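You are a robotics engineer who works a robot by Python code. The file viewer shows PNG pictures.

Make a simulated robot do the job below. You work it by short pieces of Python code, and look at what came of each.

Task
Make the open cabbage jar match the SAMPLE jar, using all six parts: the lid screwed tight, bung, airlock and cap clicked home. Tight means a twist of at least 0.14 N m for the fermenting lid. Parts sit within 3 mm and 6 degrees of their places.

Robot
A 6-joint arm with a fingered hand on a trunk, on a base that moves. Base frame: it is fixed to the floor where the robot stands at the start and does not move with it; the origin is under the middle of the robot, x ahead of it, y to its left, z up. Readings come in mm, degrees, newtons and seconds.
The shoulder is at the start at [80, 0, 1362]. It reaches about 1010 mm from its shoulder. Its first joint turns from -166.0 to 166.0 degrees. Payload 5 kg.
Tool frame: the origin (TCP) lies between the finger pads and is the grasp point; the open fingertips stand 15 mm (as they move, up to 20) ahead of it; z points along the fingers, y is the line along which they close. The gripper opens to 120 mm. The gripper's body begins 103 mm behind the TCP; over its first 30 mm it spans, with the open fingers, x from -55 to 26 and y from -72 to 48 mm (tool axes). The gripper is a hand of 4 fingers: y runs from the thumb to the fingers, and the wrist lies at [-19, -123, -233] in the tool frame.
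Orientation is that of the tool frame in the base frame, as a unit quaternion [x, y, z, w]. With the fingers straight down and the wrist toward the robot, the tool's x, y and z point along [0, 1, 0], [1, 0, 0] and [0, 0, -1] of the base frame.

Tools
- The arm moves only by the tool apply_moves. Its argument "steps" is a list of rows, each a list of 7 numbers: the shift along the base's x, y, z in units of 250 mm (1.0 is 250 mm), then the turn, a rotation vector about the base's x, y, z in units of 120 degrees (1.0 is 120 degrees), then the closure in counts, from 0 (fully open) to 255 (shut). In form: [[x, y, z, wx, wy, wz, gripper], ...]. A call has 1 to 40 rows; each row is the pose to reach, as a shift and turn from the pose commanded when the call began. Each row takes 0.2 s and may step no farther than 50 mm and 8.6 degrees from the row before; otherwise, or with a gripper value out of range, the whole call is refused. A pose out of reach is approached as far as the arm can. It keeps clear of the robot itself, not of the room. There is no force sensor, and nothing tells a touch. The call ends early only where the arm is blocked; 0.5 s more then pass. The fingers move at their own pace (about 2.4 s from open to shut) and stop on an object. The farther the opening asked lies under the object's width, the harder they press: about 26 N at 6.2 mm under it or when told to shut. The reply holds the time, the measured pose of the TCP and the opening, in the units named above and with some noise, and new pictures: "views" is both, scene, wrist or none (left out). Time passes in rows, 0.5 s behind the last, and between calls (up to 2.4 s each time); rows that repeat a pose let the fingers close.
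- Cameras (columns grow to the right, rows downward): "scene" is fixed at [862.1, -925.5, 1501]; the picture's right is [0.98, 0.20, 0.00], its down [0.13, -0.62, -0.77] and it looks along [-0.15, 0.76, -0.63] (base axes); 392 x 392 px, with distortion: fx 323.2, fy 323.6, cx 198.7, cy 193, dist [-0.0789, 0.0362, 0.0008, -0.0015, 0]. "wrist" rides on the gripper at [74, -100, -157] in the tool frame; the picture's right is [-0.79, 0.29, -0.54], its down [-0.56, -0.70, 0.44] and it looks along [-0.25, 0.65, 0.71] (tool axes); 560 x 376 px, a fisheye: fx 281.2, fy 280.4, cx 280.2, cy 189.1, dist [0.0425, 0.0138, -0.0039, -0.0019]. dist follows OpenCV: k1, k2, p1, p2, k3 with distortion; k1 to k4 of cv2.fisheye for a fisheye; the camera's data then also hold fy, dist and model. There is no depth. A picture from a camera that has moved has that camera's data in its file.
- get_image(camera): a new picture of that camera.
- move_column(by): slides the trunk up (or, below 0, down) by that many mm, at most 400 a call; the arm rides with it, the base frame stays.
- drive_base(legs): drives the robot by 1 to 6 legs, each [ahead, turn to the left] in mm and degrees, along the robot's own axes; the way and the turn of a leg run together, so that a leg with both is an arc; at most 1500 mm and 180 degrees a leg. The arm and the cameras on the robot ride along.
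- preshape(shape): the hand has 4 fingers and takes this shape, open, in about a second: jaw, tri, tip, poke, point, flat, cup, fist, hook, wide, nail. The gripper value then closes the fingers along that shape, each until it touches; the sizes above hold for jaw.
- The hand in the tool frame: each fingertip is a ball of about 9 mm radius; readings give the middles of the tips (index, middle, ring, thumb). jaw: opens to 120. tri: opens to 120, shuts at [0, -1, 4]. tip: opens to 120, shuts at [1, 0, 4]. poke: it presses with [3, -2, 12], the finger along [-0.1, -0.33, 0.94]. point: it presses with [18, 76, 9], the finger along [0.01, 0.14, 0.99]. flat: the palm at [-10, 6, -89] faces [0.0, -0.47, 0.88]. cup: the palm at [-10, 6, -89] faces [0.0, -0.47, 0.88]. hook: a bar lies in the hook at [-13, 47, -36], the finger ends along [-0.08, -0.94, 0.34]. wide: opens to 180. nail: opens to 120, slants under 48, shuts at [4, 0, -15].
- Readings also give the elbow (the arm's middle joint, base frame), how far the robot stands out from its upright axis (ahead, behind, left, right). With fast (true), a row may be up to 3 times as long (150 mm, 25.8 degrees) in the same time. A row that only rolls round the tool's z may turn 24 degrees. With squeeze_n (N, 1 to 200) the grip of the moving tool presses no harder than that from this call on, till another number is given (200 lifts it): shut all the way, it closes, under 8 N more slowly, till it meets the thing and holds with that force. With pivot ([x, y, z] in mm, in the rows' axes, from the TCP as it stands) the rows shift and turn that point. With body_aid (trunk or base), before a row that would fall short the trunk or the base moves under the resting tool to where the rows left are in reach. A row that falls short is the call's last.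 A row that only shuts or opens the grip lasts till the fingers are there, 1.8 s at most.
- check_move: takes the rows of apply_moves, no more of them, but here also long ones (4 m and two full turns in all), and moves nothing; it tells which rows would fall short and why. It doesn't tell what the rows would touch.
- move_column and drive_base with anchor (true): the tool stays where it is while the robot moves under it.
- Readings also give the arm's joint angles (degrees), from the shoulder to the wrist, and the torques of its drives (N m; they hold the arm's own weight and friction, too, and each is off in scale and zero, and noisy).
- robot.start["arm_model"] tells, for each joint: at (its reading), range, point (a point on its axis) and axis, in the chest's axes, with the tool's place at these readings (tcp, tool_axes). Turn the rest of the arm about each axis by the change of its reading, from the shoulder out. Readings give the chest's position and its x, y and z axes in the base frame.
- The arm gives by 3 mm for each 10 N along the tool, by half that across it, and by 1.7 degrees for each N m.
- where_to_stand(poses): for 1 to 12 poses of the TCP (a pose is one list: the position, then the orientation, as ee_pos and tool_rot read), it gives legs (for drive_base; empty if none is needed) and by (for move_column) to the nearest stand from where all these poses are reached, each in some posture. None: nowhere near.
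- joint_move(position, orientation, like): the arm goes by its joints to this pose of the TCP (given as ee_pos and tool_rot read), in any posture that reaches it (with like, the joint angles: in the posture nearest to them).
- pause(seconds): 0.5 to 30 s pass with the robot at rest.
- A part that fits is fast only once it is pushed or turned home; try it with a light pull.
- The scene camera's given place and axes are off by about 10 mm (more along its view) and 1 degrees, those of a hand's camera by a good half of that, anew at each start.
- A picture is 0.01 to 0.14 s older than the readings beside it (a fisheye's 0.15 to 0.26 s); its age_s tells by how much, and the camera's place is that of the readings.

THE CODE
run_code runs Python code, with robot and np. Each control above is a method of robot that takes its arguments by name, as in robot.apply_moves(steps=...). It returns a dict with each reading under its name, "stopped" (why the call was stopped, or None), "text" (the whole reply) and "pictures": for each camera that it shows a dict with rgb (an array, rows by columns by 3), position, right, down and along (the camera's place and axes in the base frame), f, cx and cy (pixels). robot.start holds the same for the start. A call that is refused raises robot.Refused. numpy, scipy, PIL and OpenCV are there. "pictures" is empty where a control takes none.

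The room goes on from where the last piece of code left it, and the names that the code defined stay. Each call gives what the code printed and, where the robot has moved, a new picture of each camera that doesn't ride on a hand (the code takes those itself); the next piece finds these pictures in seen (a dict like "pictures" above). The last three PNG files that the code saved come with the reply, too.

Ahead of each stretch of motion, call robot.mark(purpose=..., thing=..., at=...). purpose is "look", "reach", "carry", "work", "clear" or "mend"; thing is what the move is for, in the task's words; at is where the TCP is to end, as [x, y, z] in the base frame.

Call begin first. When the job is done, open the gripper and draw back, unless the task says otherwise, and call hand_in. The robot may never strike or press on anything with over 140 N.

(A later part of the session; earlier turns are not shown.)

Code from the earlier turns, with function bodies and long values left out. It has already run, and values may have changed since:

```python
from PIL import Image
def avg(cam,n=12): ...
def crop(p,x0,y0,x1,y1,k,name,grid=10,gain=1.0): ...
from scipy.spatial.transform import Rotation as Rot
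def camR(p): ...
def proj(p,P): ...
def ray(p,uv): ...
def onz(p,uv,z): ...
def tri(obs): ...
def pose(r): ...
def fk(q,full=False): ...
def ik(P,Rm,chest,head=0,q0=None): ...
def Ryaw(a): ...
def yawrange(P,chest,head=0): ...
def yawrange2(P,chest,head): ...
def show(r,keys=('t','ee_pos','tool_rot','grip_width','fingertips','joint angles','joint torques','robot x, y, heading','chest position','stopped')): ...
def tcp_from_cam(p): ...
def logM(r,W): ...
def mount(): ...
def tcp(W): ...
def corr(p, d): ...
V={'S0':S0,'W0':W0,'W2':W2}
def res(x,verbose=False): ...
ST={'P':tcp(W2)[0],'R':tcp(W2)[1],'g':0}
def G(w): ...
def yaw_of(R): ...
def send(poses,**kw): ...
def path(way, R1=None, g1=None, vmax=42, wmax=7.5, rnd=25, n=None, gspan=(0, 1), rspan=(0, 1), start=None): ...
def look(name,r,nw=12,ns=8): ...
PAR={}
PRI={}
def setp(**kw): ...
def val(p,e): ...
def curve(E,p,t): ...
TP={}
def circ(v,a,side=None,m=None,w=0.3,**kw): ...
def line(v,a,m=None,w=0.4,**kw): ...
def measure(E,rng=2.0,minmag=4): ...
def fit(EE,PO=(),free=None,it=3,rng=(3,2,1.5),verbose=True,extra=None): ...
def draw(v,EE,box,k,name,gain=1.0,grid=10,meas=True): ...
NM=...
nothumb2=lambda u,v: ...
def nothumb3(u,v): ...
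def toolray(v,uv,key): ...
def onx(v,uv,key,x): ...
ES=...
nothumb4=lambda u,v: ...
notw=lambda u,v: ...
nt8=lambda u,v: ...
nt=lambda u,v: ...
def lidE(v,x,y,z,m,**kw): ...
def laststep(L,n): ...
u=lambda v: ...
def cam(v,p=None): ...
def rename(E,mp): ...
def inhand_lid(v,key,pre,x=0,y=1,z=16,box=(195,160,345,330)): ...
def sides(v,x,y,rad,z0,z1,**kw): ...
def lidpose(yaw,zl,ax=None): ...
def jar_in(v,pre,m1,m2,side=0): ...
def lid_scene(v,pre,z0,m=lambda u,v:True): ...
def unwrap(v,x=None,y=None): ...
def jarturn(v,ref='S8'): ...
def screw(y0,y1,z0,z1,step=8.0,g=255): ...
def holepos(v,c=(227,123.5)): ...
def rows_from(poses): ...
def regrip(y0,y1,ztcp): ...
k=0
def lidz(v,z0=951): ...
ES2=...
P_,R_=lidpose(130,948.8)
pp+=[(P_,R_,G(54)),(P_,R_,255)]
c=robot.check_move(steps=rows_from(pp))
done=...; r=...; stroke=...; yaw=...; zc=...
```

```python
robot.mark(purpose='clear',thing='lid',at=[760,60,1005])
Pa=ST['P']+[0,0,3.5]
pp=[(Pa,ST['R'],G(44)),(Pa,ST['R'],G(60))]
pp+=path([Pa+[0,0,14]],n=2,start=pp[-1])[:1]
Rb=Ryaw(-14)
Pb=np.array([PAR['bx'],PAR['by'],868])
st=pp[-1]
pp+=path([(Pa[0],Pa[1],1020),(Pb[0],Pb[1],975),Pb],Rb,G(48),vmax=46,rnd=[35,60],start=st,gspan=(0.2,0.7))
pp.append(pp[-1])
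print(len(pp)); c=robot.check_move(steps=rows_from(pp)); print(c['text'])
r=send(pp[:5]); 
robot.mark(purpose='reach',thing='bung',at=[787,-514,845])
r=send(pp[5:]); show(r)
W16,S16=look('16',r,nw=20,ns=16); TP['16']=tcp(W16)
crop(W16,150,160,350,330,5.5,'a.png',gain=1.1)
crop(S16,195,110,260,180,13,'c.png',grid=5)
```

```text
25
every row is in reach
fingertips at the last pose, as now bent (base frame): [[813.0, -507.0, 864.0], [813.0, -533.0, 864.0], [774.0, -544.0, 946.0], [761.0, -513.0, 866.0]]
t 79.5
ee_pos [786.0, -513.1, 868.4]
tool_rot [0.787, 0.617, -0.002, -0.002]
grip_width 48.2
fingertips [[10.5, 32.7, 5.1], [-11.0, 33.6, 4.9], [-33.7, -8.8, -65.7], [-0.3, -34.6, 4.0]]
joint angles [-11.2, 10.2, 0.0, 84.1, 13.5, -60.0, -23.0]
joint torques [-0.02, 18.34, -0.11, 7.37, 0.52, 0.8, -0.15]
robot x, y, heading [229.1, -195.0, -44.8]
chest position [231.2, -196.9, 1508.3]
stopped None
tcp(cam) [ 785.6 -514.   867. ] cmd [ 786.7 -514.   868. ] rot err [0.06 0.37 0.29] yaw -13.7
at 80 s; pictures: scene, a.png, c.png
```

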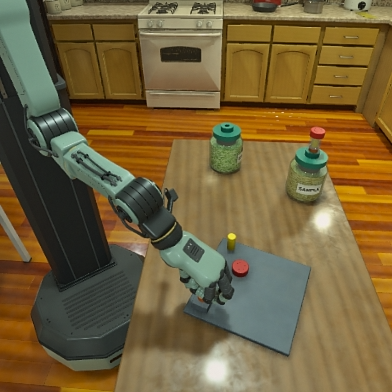

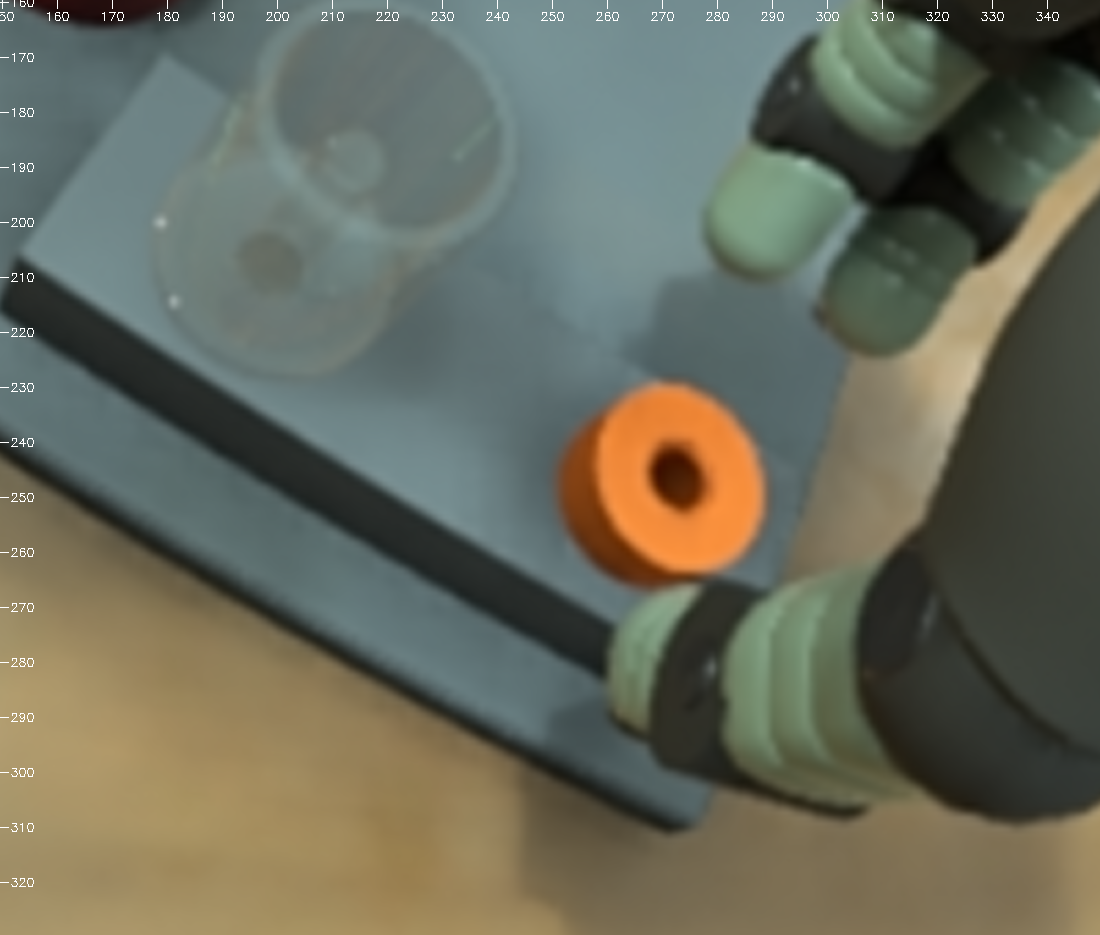

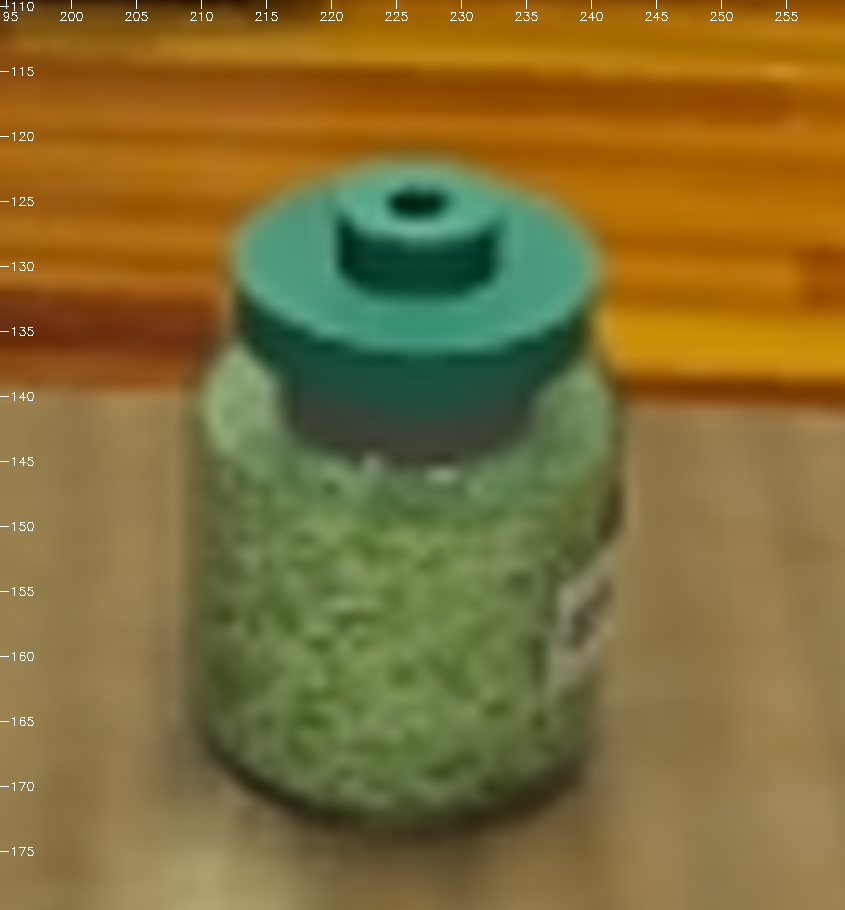

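```python
for a in 'xyz': setp(**{'W16n'+a:(0,1.0)})
setp(bh=12.5)
mb=lambda u,v:v<263.5
EBg=[circ('W16',('bx','by','bz','br'),m=mb),circ('W16',('bx','by','bz','brh')),circ('W16',('bx','by','bz-bh','br'),side='near',m=lambda u,v:u<266,w=.4),
     circ('S0',('bx','by','bz','br')),circ('W0',('bx','by','bz','br')),circ('S0',('bx','by','bz','brh')),circ('S0',('bx','by','bz-bh','br'),side='near',w=.4),
     circ('W2',('bx','by','bz','br'),m=lambda u,v:v>349 and u>249)]
X,e=tri([(cam('W16'),(219.8,182.3)),(cam('W2'),(225.3,350.3)),(cam('S0'),(214.7,263.8))]); print('air top',X,e)
X2,e=tri([(cam('W16'),(198.7,207.2)),(cam('W2'),(211.3,349)),(cam('S0'),(214,275))]); print('air hole',X2,e)
X3,e=tri([(cam('W16'),(214,189)),(cam('W2'),(222.5,350)),(cam('S0'),(214.5,266.7))]); print('tube top',X3,e)
fit(EBg,[('W16',NM['rack_FR'],(179.5,169.3),.5,None)],free=['bx','by','bz','br','brh','bh','W16nx','W16ny','W16nz'],verbose=2,rng=(2.5,1.5,1.5))
# lid on the jar from the scene
setp(gx=761,gy=67,gz=(948.5,0.7))
EG=[circ('S16',('gx','gy','gz','lr'),m=lambda u,v:not(219<u<234 and v<127)),circ('S16',('gx','gy','gz+lzb-lz','lrh'),w=.4),circ('S16',('gx','gy','gz+lzb-lz','lrb'),side='near'),circ('S16',('gx','gy','gz','lrb'),side='near')]
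fit(EG,free=['gx','gy','gz'],verbose=2)
draw('W16',EBg,(235,215,305,285),12,'a.png'); draw('S16',EG,(205,110,250,150),20,'c.png')
o=crop(W16,165,150,255,240,11,None).astype(float); o=np.clip((o-o.mean((0,1)))*3+128,0,255).astype(np.uint8); Image.fromarray(o).save('b.png')
```

```text
air top [ 802.17877354 -450.66498116  876.3327121 ] [array([ 0.1, -1.7]), array([-0.2,  0.4]), array([-0.2,  0.4])]
air hole [ 803.19431711 -448.47375413  829.0467494 ] [array([-3.3, -1. ]), array([1.6, 0.2]), array([0.4, 0.3])]
tube top [ 802.26536534 -450.65189091  865.46894379] [array([-0. , -1.2]), array([-0.1,  0.3]), array([-0.1,  0.3])]
W16 ('bx', 'by', 'bz', 'br') 48 mean 0.02 rms 0.16
W16 ('bx', 'by', 'bz', 'brh') 17 mean -0.19 rms 0.67
W16 ('bx', 'by', 'bz-bh', 'br') 18 mean -0.08 rms 0.19
S0 ('bx', 'by', 'bz', 'br') 17 mean -0.05 rms 0.13
W0 ('bx', 'by', 'bz', 'br') 12 mean -0.11 rms 0.41
S0 ('bx', 'by', 'bz', 'brh') 12 mean 0.01 rms 0.13
S0 ('bx', 'by', 'bz-bh', 'br') 6 mean -0.17 rms 0.54
W2 ('bx', 'by', 'bz', 'br') 5 mean -0.05 rms 0.23
W16 (179.5, 169.3) [-0.29 -0.24]; 
bx=786.73±0.16, by=-513.81±0.24, bz=844.21±0.33, br=14.07±0.07, brh=4.78±0.12, bh=11.05±0.22, W16nx=0.39±0.37, W16ny=-0.13±0.40, W16nz=1.17±0.83
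S16 ('gx', 'gy', 'gz', 'lr') 27 mean 0.01 rms 0.09
S16 ('gx', 'gy', 'gz+lzb-lz', 'lrh') 12 mean -0.09 rms 0.15
S16 ('gx', 'gy', 'gz+lzb-lz', 'lrb') 6 mean -0.21 rms 0.12
S16 ('gx', 'gy', 'gz', 'lrb') 6 mean 0.06 rms 0.08

gx=761.47±0.31, gy=66.75±1.28, gz=948.50±0.68
at 80 s; pictures: a.png, c.png, b.png
```

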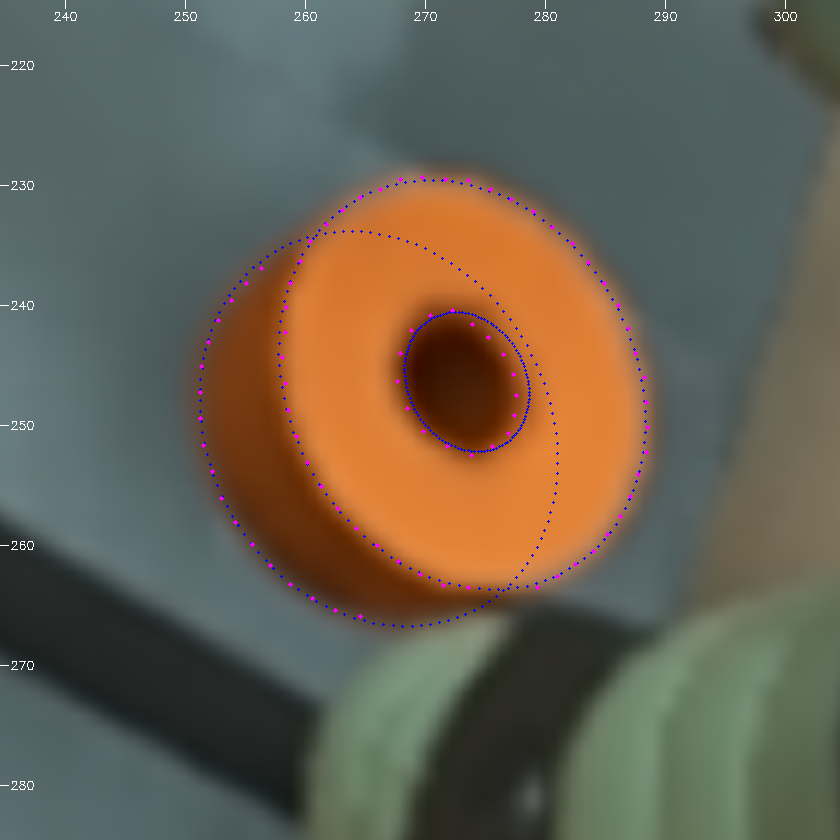

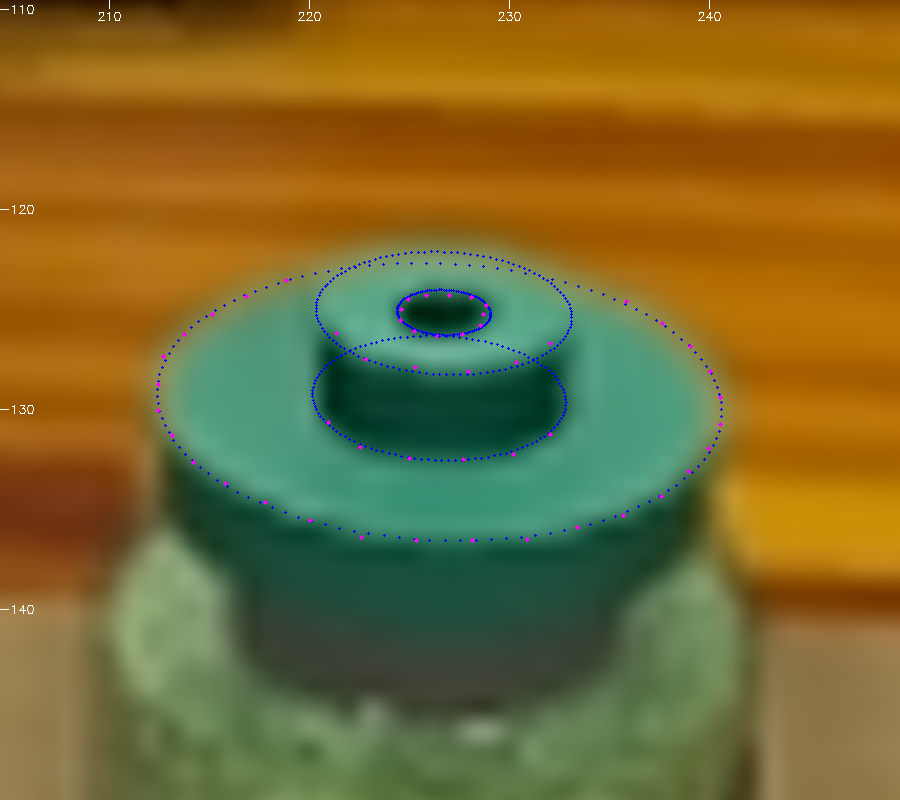

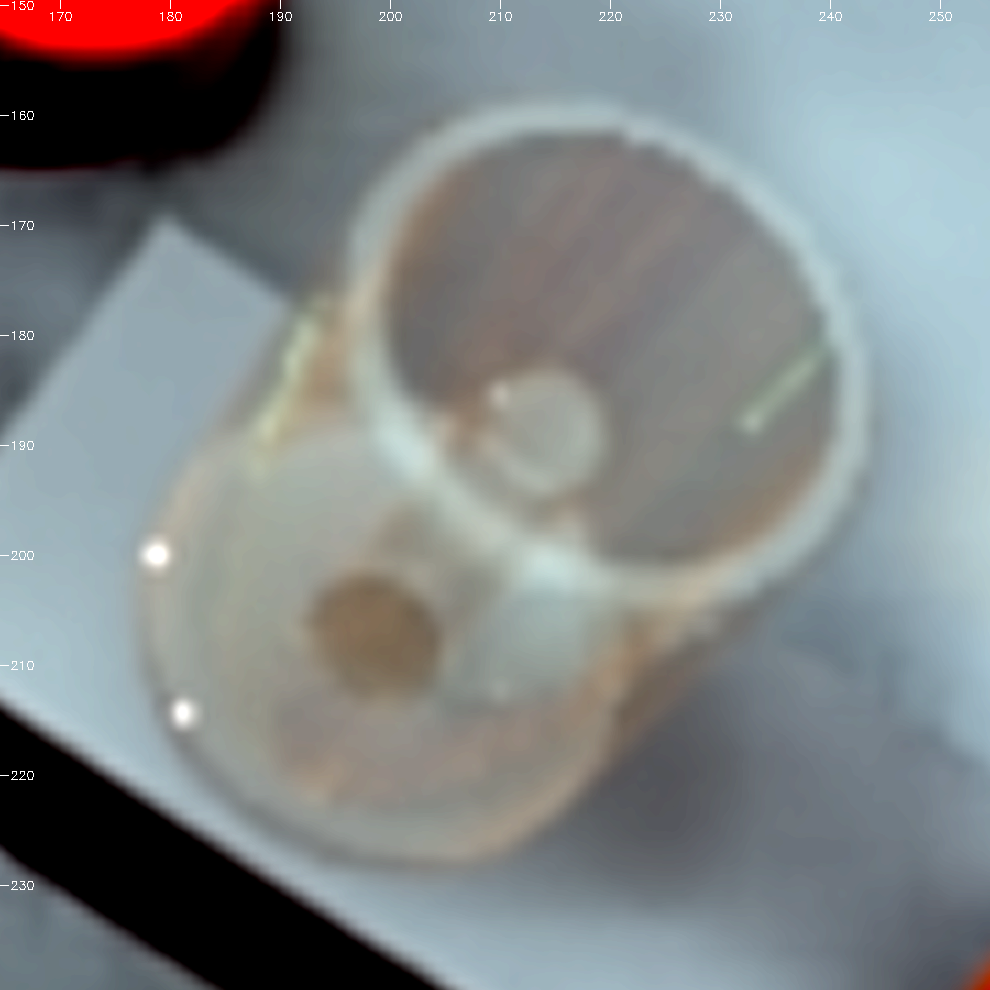

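```python
Pb=np.array([PAR['bx']+0.5,PAR['by']+0.1,845.6])-Rb.apply([-0.5,1.2,0])
pp=path([Pb],Rb,G(39),n=4)+[(Pb,Rb,255)]
r=send(pp,squeeze_n=18); show(r)
W17,S17=look('17',r,nw=16,ns=8); TP['17']=tcp(W17)
crop(W17,235,175,345,295,9,'a.png',gain=1.1)
```

```text
t 81.7
ee_pos [786.8, -513.3, 847.7]
tool_rot [0.787, 0.618, -0.001, 0.0]
grip_width 24.3
fingertips [[11.1, 19.8, 4.4], [-12.1, 25.7, 4.8], [-33.7, -8.8, -65.7], [-0.1, -23.6, 4.0]]
joint angles [-11.2, 10.4, 0.0, 80.3, 14.1, -56.2, -24.0]
joint torques [0.68, 16.42, -0.25, 5.54, 0.14, -0.06, -0.21]
robot x, y, heading [229.1, -195.0, -44.8]
chest position [230.8, -196.8, 1508.3]
stopped None
tcp(cam) [ 786.7 -513.4  847.7] cmd [ 786.2 -512.9  845.6] rot err [-0.11  0.08  0.15] yaw -13.8
at 82 s; pictures: scene, a.png
```

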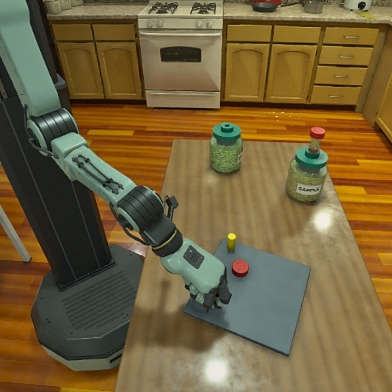

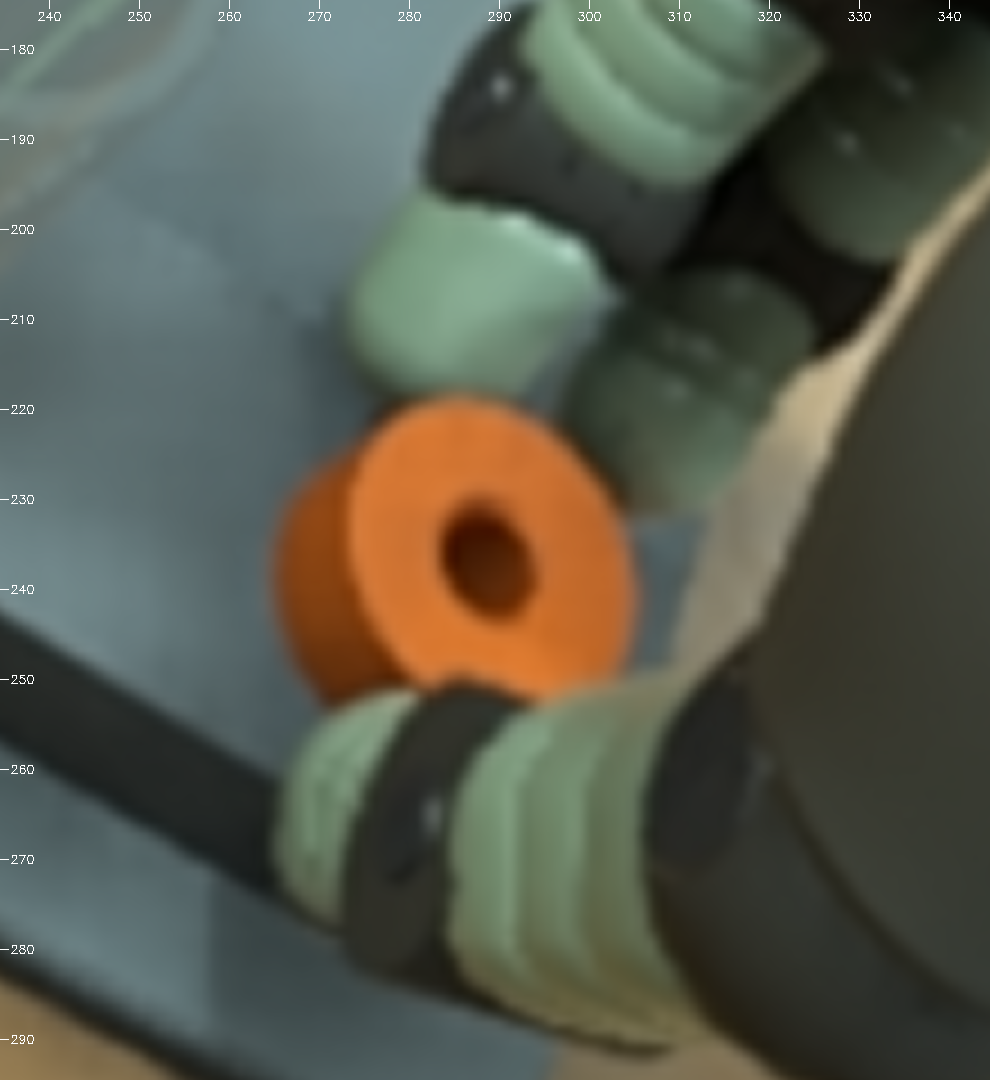

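```python
def inhand_bung(v,key,pre,x=0,y=1,z=4,stem=False,box=(250,200,325,275)):
    setp(**{pre+'x':x,pre+'y':y,pre+'z':z,pre+'tx':(0,6),pre+'ty':(0,6)})
    V[v+'t']=V[v]; v=v+'t'
    kw=dict(tool=key,tilt=(pre+'tx',pre+'ty',pre+'z'))
    a=(pre+'x',pre+'y')
    E=[circ(v,a+(pre+'z','br'),m=lambda u,v:v<246,**kw),
       circ(v,a+(pre+'z+0.8','brh'),w=.6,**kw),
       circ(v,a+(pre+'z+bh','br'),side='near',m=lambda u,v:v<247 and u<275,w=.35,**kw)]
    fit(E,free=[pre+k for k in('x','y','z','tx','ty')],verbose=2,rng=(4,3,1.5))
    draw(v,E,box,12,'a.png',gain=1.1); return E
E=inhand_bung('W17','17','k17')
ft=np.array(r['fingertips']); print(proj(cam('W17t'),TP['17'][0]+TP['17'][1].apply(ft)))
```

```text
W17t ('k17x', 'k17y', 'k17z', 'br') 33 mean 0.01 rms 0.13
W17t ('k17x', 'k17y', 'k17z+0.8', 'brh') 18 mean 0.05 rms 0.40
W17t ('k17x', 'k17y', 'k17z+bh', 'br') 10 mean -0.03 rms 0.17

k17x=0.91±0.39, k17y=0.90±0.67, k17z=0.85±0.93, k17tx=0.48±0.70, k17ty=0.26±0.58
[[283.2183297  211.64684423]
 [307.79785691 221.50860364]
 [393.81267122 242.40848296]
 [278.63592609 267.45768122]]
at 82 s; pictures: a.png
```

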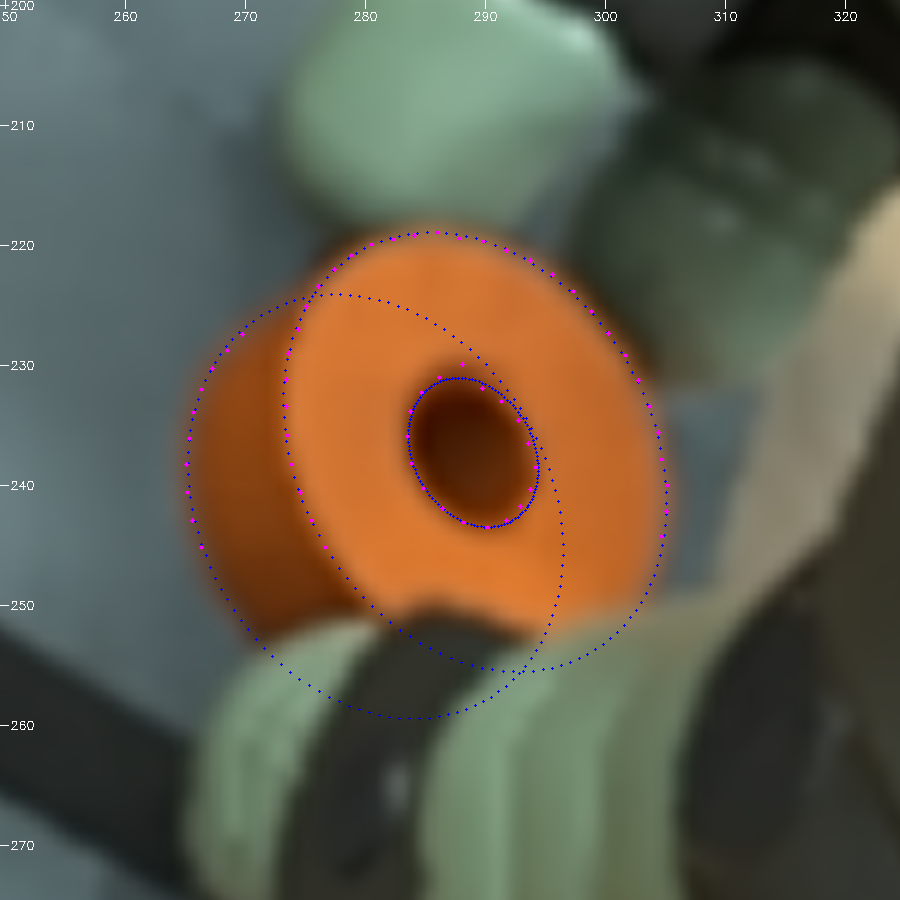

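```python
Pb2=Pb+[0,0,1.5]
r=send([(Pb2,Rb,255)]*3); show(r)
W18,S18=look('18',r,nw=16,ns=8); TP['18']=tcp(W18)
E=inhand_bung('W18','18','k18',1,1,1)
crop(W18,235,175,345,295,9,'b.png',gain=1.1)
```

```text
t 82.8
ee_pos [786.3, -512.3, 847.4]
tool_rot [0.787, 0.617, 0.001, 0.003]
grip_width 23.2
fingertips [[11.1, 19.8, 4.4], [-12.6, 24.3, 4.1], [-33.4, -6.2, -75.0], [-0.9, -17.2, 3.5]]
joint angles [-11.2, 10.1, 0.0, 80.7, 14.2, -56.1, -24.1]
joint torques [-0.01, 17.0, -0.67, 5.0, 0.31, 0.23, -0.18]
robot x, y, heading [229.1, -195.0, -44.8]
chest position [231.0, -196.9, 1508.3]
stopped None
tcp(cam) [ 786.  -514.1  846.8] cmd [ 786.2 -512.9  847.1] rot err [-0.15 -0.12  0.22] yaw -13.8
W18t ('k18x', 'k18y', 'k18z', 'br') 35 mean 0.11 rms 0.42
W18t ('k18x', 'k18y', 'k18z+0.8', 'brh') 17 mean 0.05 rms 0.32
W18t ('k18x', 'k18y', 'k18z+bh', 'br') 11 mean -0.13 rms 0.19

k18x=-0.18±0.40, k18y=3.14±0.69, k18z=0.98±0.95, k18tx=7.55±0.66, k18ty=0.06±0.55
at 83 s; pictures: scene, a.png, b.png
```

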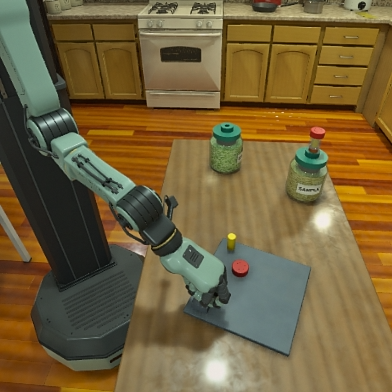

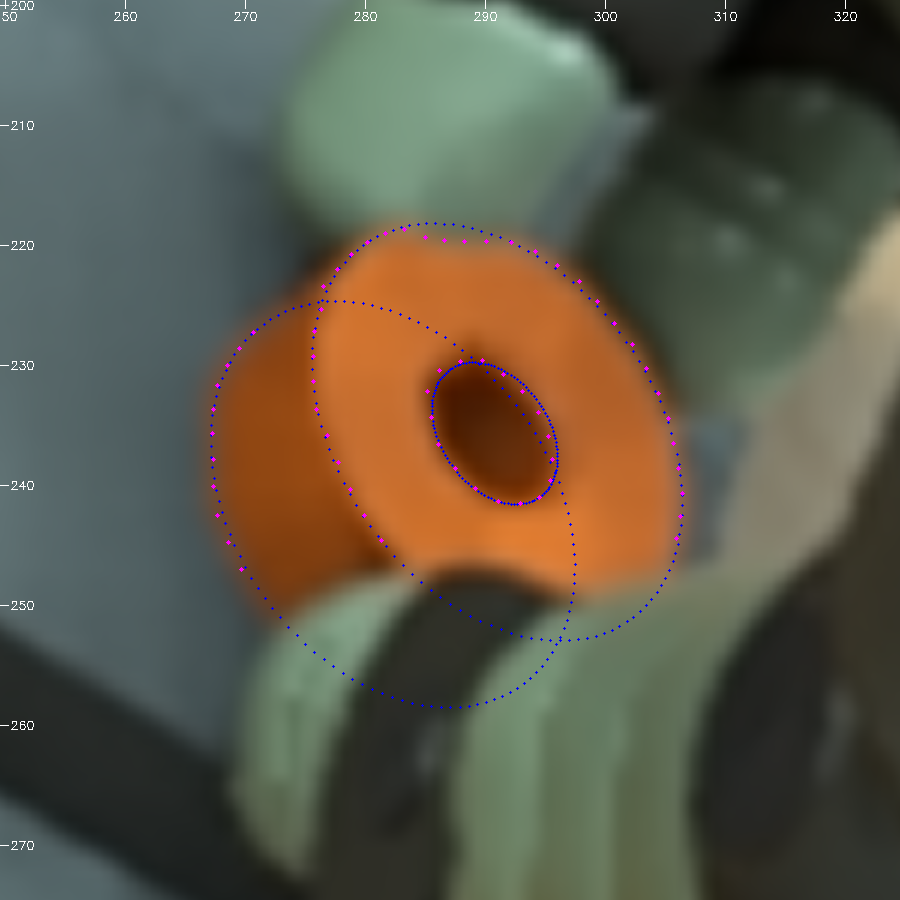

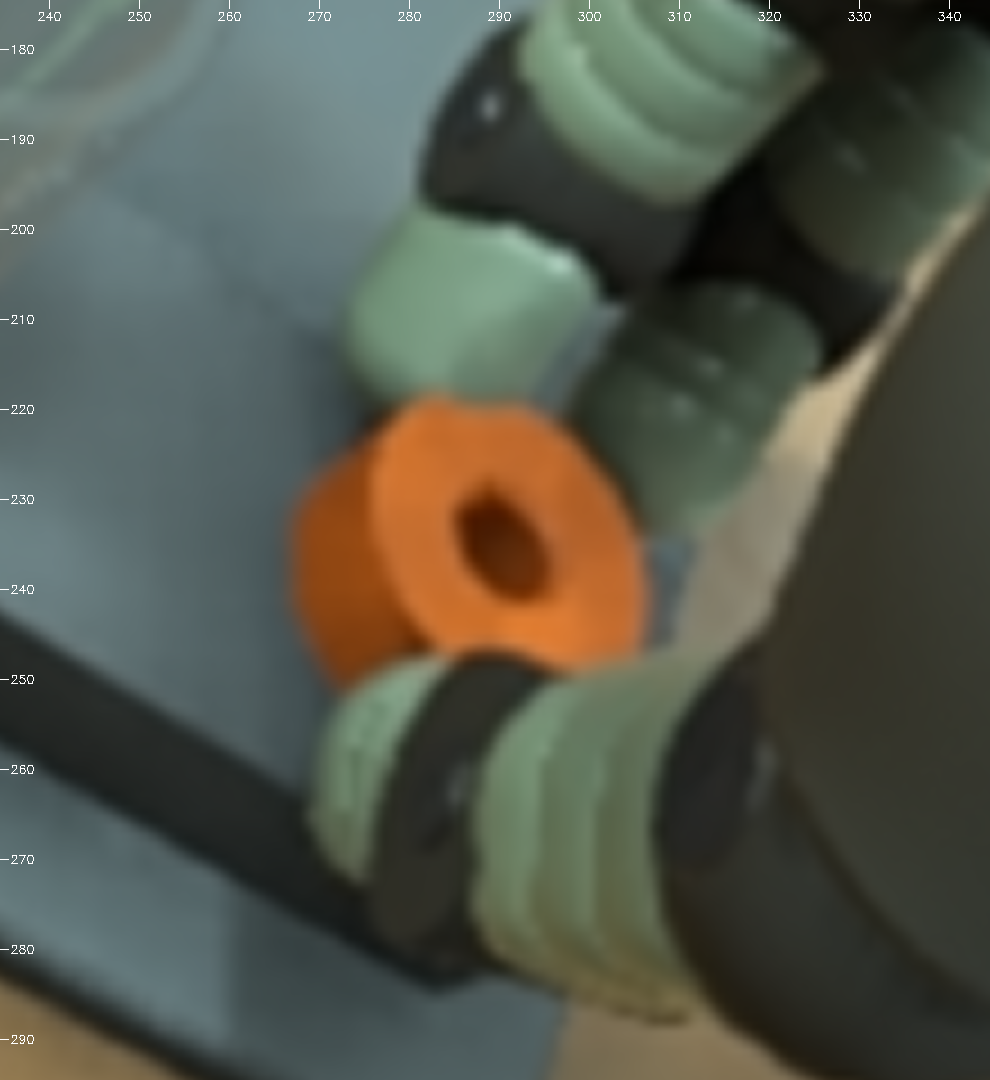

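```python
robot.mark(purpose='mend',thing='bung',at=[786,-513,848])
Pb3=Pb+Rb.apply([0,-0.7,0]); Pb3[2]=848.3
r=send([(Pb2,Rb,G(36)),(Pb3,Rb,G(36)),(Pb3,Rb,G(36)),(Pb3,Rb,255),(Pb3,Rb,255),(Pb3,Rb,255)],squeeze_n=15); show(r)
W19,S19=look('19',r,nw=16,ns=8); TP['19']=tcp(W19)
E=inhand_bung('W19','19','k19',0,2,2)
crop(W19,235,175,345,295,9,'b.png',gain=1.1)
```

```text
t 86.1
ee_pos [784.9, -511.1, 850.0]
tool_rot [0.788, 0.615, 0.0, 0.0]
grip_width 25.2
fingertips [[11.2, 20.8, 5.5], [-11.6, 21.4, 3.0], [-33.0, -7.3, -72.2], [0.0, -17.3, 1.8]]
joint angles [-11.3, 9.9, 0.0, 81.2, 13.9, -56.5, -23.6]
joint torques [-0.32, 18.54, -0.38, 7.44, 0.55, 0.77, -0.09]
robot x, y, heading [229.1, -195.0, -44.8]
chest position [231.1, -196.8, 1508.3]
stopped None
tcp(cam) [ 785.2 -512.   848.9] cmd [ 785.5 -512.8  848.3] rot err [-0.04  0.08  0.04] yaw -14.0
W19t ('k19x', 'k19y', 'k19z', 'br') 35 mean 0.02 rms 0.44
W19t ('k19x', 'k19y', 'k19z+0.8', 'brh') 17 mean 0.03 rms 0.24
W19t ('k19x', 'k19y', 'k19z+bh', 'br') 11 mean -0.01 rms 0.10

k19x=-0.45±0.36, k19y=3.72±0.62, k19z=1.69±0.86, k19tx=7.57±0.73, k19ty=0.33±0.56
at 86 s; pictures: scene, a.png, b.png
```

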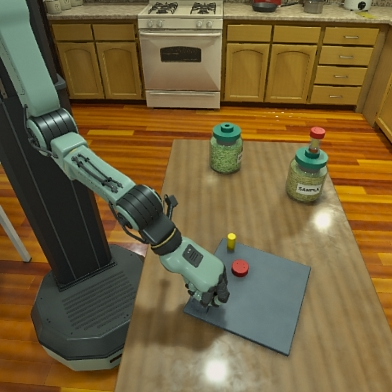

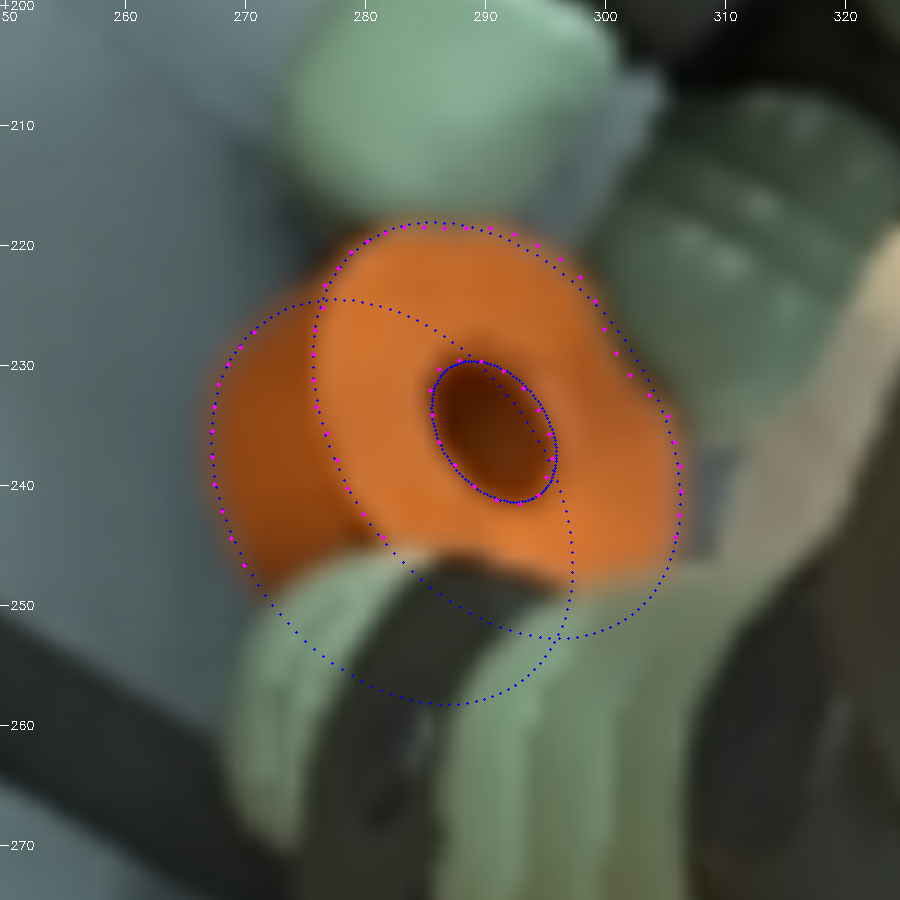

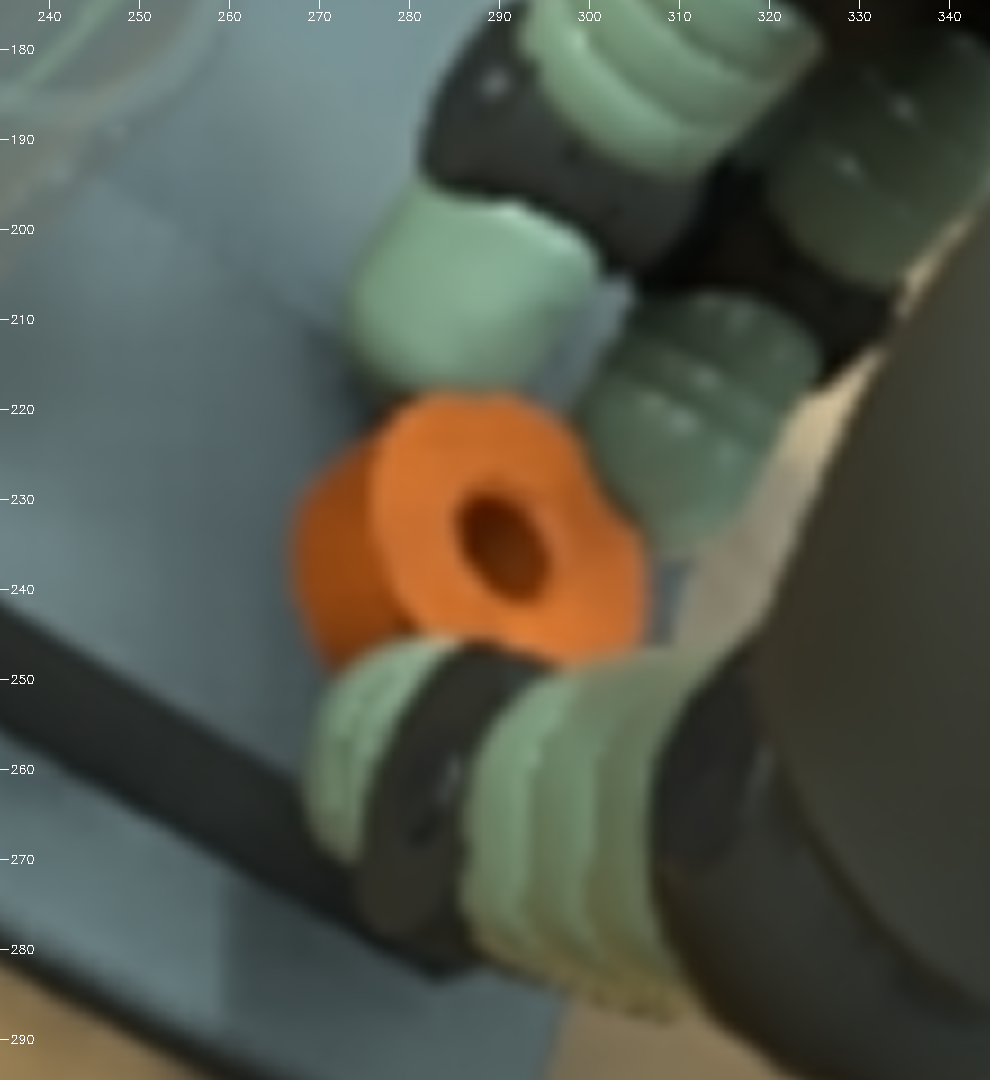

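```python
robot.mark(purpose='carry',thing='bung',at=[762,67,980])
pp=path([Pb3+[0,0,7]],n=3); pp+=[pp[-1]]
r=send(pp); show(r)
W20,S20=look('20',r,nw=16,ns=8); TP['20']=tcp(W20)
E=inhand_bung('W20','20','k20',0,3,2)
crop(W20,235,175,345,295,9,'b.png',gain=1.1)
```

```text
t 87.0
ee_pos [786.0, -512.9, 855.7]
tool_rot [0.788, 0.615, 0.0, 0.0]
grip_width 22.7
fingertips [[10.3, 20.8, 4.7], [-10.8, 21.6, 3.5], [-33.4, -4.8, -76.7], [-1.5, -17.8, 3.5]]
joint angles [-11.2, 9.9, 0.0, 82.3, 13.7, -57.6, -23.4]
joint torques [0.17, 19.04, 0.38, 7.64, 0.43, 0.73, -0.09]
robot x, y, heading [229.1, -195.0, -44.8]
chest position [231.2, -197.0, 1508.3]
stopped None
tcp(cam) [ 786.  -512.7  853.6] cmd [ 785.5 -512.8  855.3] rot err [-0.12 -0.03  0.03] yaw -14.0
W20t ('k20x', 'k20y', 'k20z', 'br') 31 mean 0.07 rms 0.62
W20t ('k20x', 'k20y', 'k20z+0.8', 'brh') 17 mean -0.05 rms 0.36
W20t ('k20x', 'k20y', 'k20z+bh', 'br') 10 mean -0.04 rms 0.11

k20x=-1.08±0.42, k20y=2.65±0.72, k20z=1.92±1.00, k20tx=6.45±0.96, k20ty=1.24±0.68
at 87 s; pictures: scene, a.png, b.png
```

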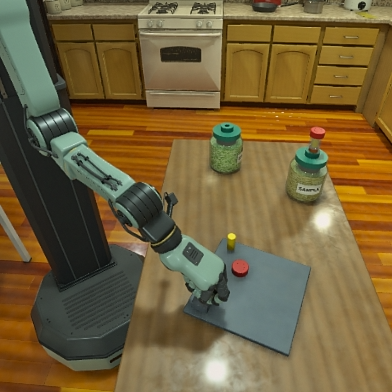

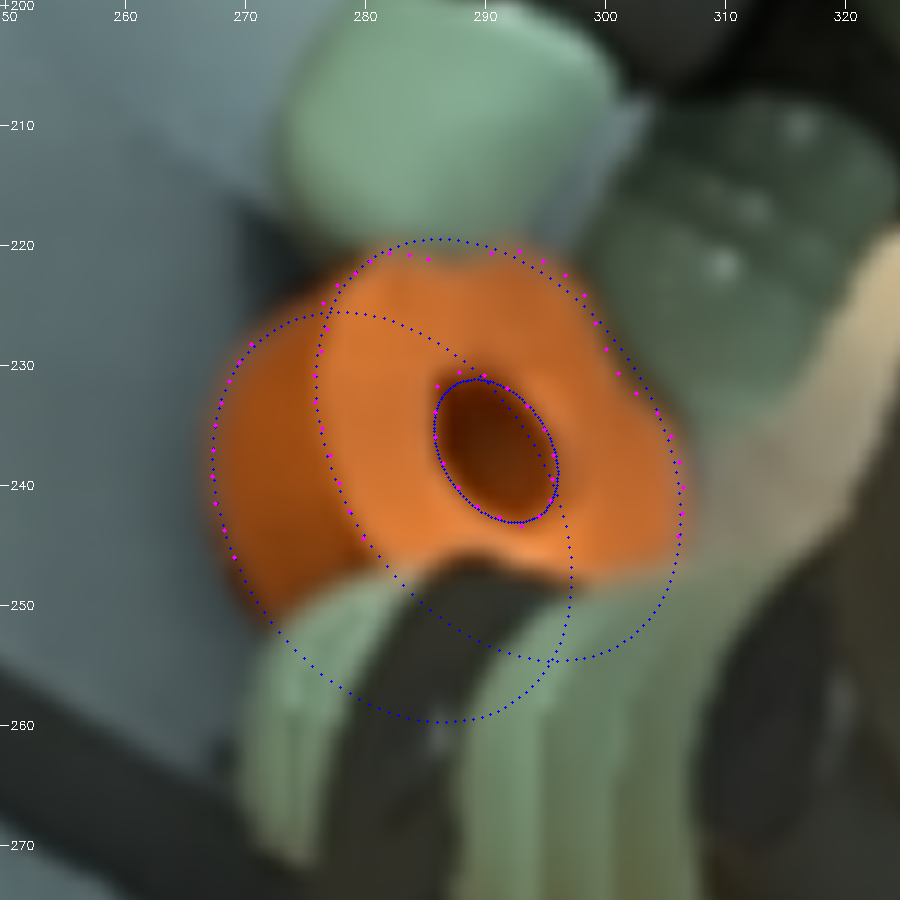

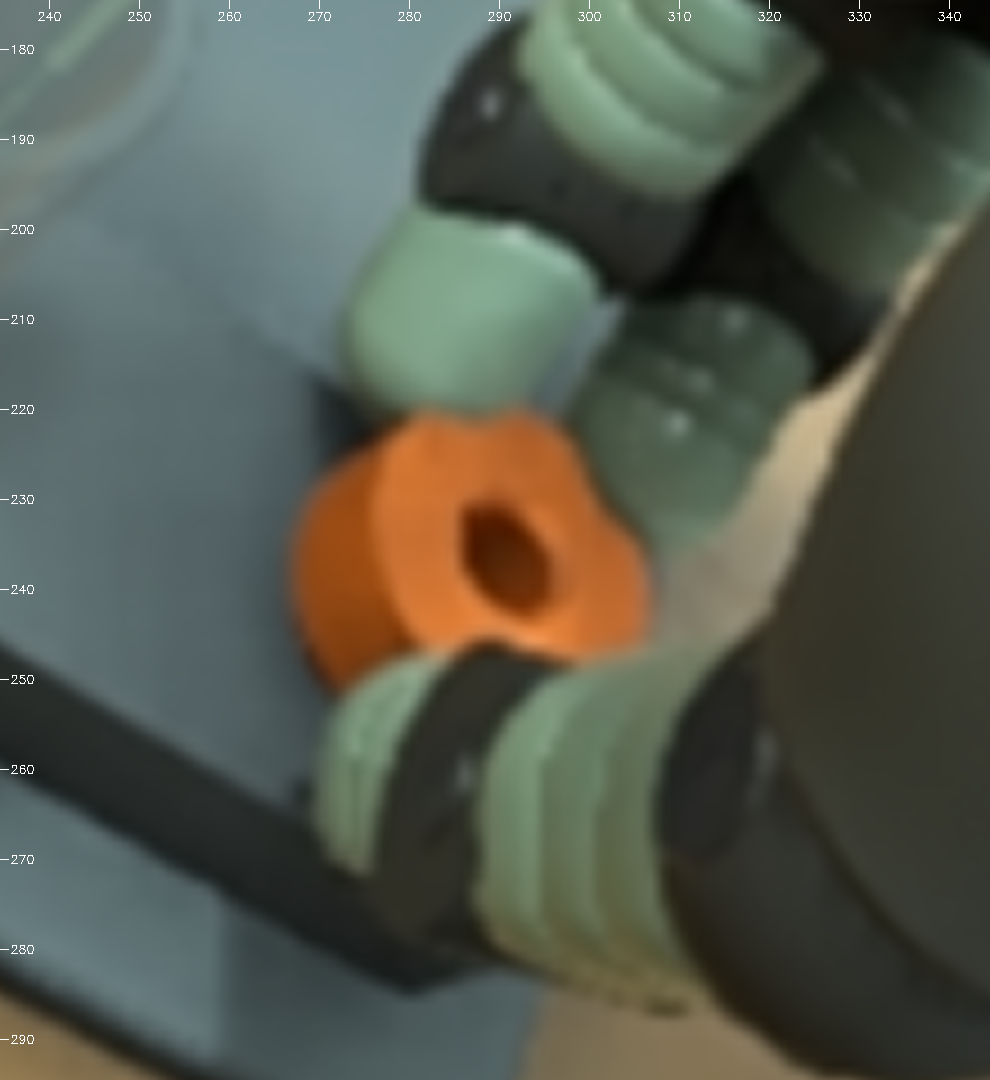

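```python
pp=path([Pb3+[0,0,26]],n=4); pp+=[pp[-1]]
r=send(pp); show(r)
W21,S21=look('21',r,nw=16,ns=8); TP['21']=tcp(W21)
E=inhand_bung('W21','21','k21',0,3,2,box=(245,200,325,280))
crop(W21,225,175,345,305,8,'b.png',gain=1.1)
crop(S21,180,255,240,315,15,'c.png',grid=5)
```

```text
t 88.2
ee_pos [784.2, -512.8, 874.0]
tool_rot [0.788, 0.615, 0.0, 0.0]
grip_width 22.9
fingertips [[10.3, 20.8, 4.7], [-10.8, 21.6, 3.5], [-33.0, -5.1, -77.6], [0.7, -17.3, 3.9]]
joint angles [-11.3, 9.8, 0.0, 85.7, 13.3, -60.7, -22.5]
joint torques [-0.67, 18.74, 0.27, 8.0, 0.38, 0.62, -0.16]
robot x, y, heading [229.1, -195.0, -44.8]
chest position [231.2, -197.0, 1508.3]
stopped None
tcp(cam) [ 784.9 -512.4  875.5] cmd [ 785.5 -512.8  874.3] rot err [-0.08 -0.01  0.12] yaw -13.9
W21t ('k21x', 'k21y', 'k21z', 'br') 33 mean 0.05 rms 0.54
W21t ('k21x', 'k21y', 'k21z+0.8', 'brh') 17 mean 0.07 rms 0.20
W21t ('k21x', 'k21y', 'k21z+bh', 'br') 10 mean -0.19 rms 0.39

k21x=-1.52±0.42, k21y=3.95±0.72, k21z=3.60±0.98, k21tx=6.46±0.76, k21ty=1.33±0.58
at 88 s; pictures: scene, a.png, b.png, c.png
```

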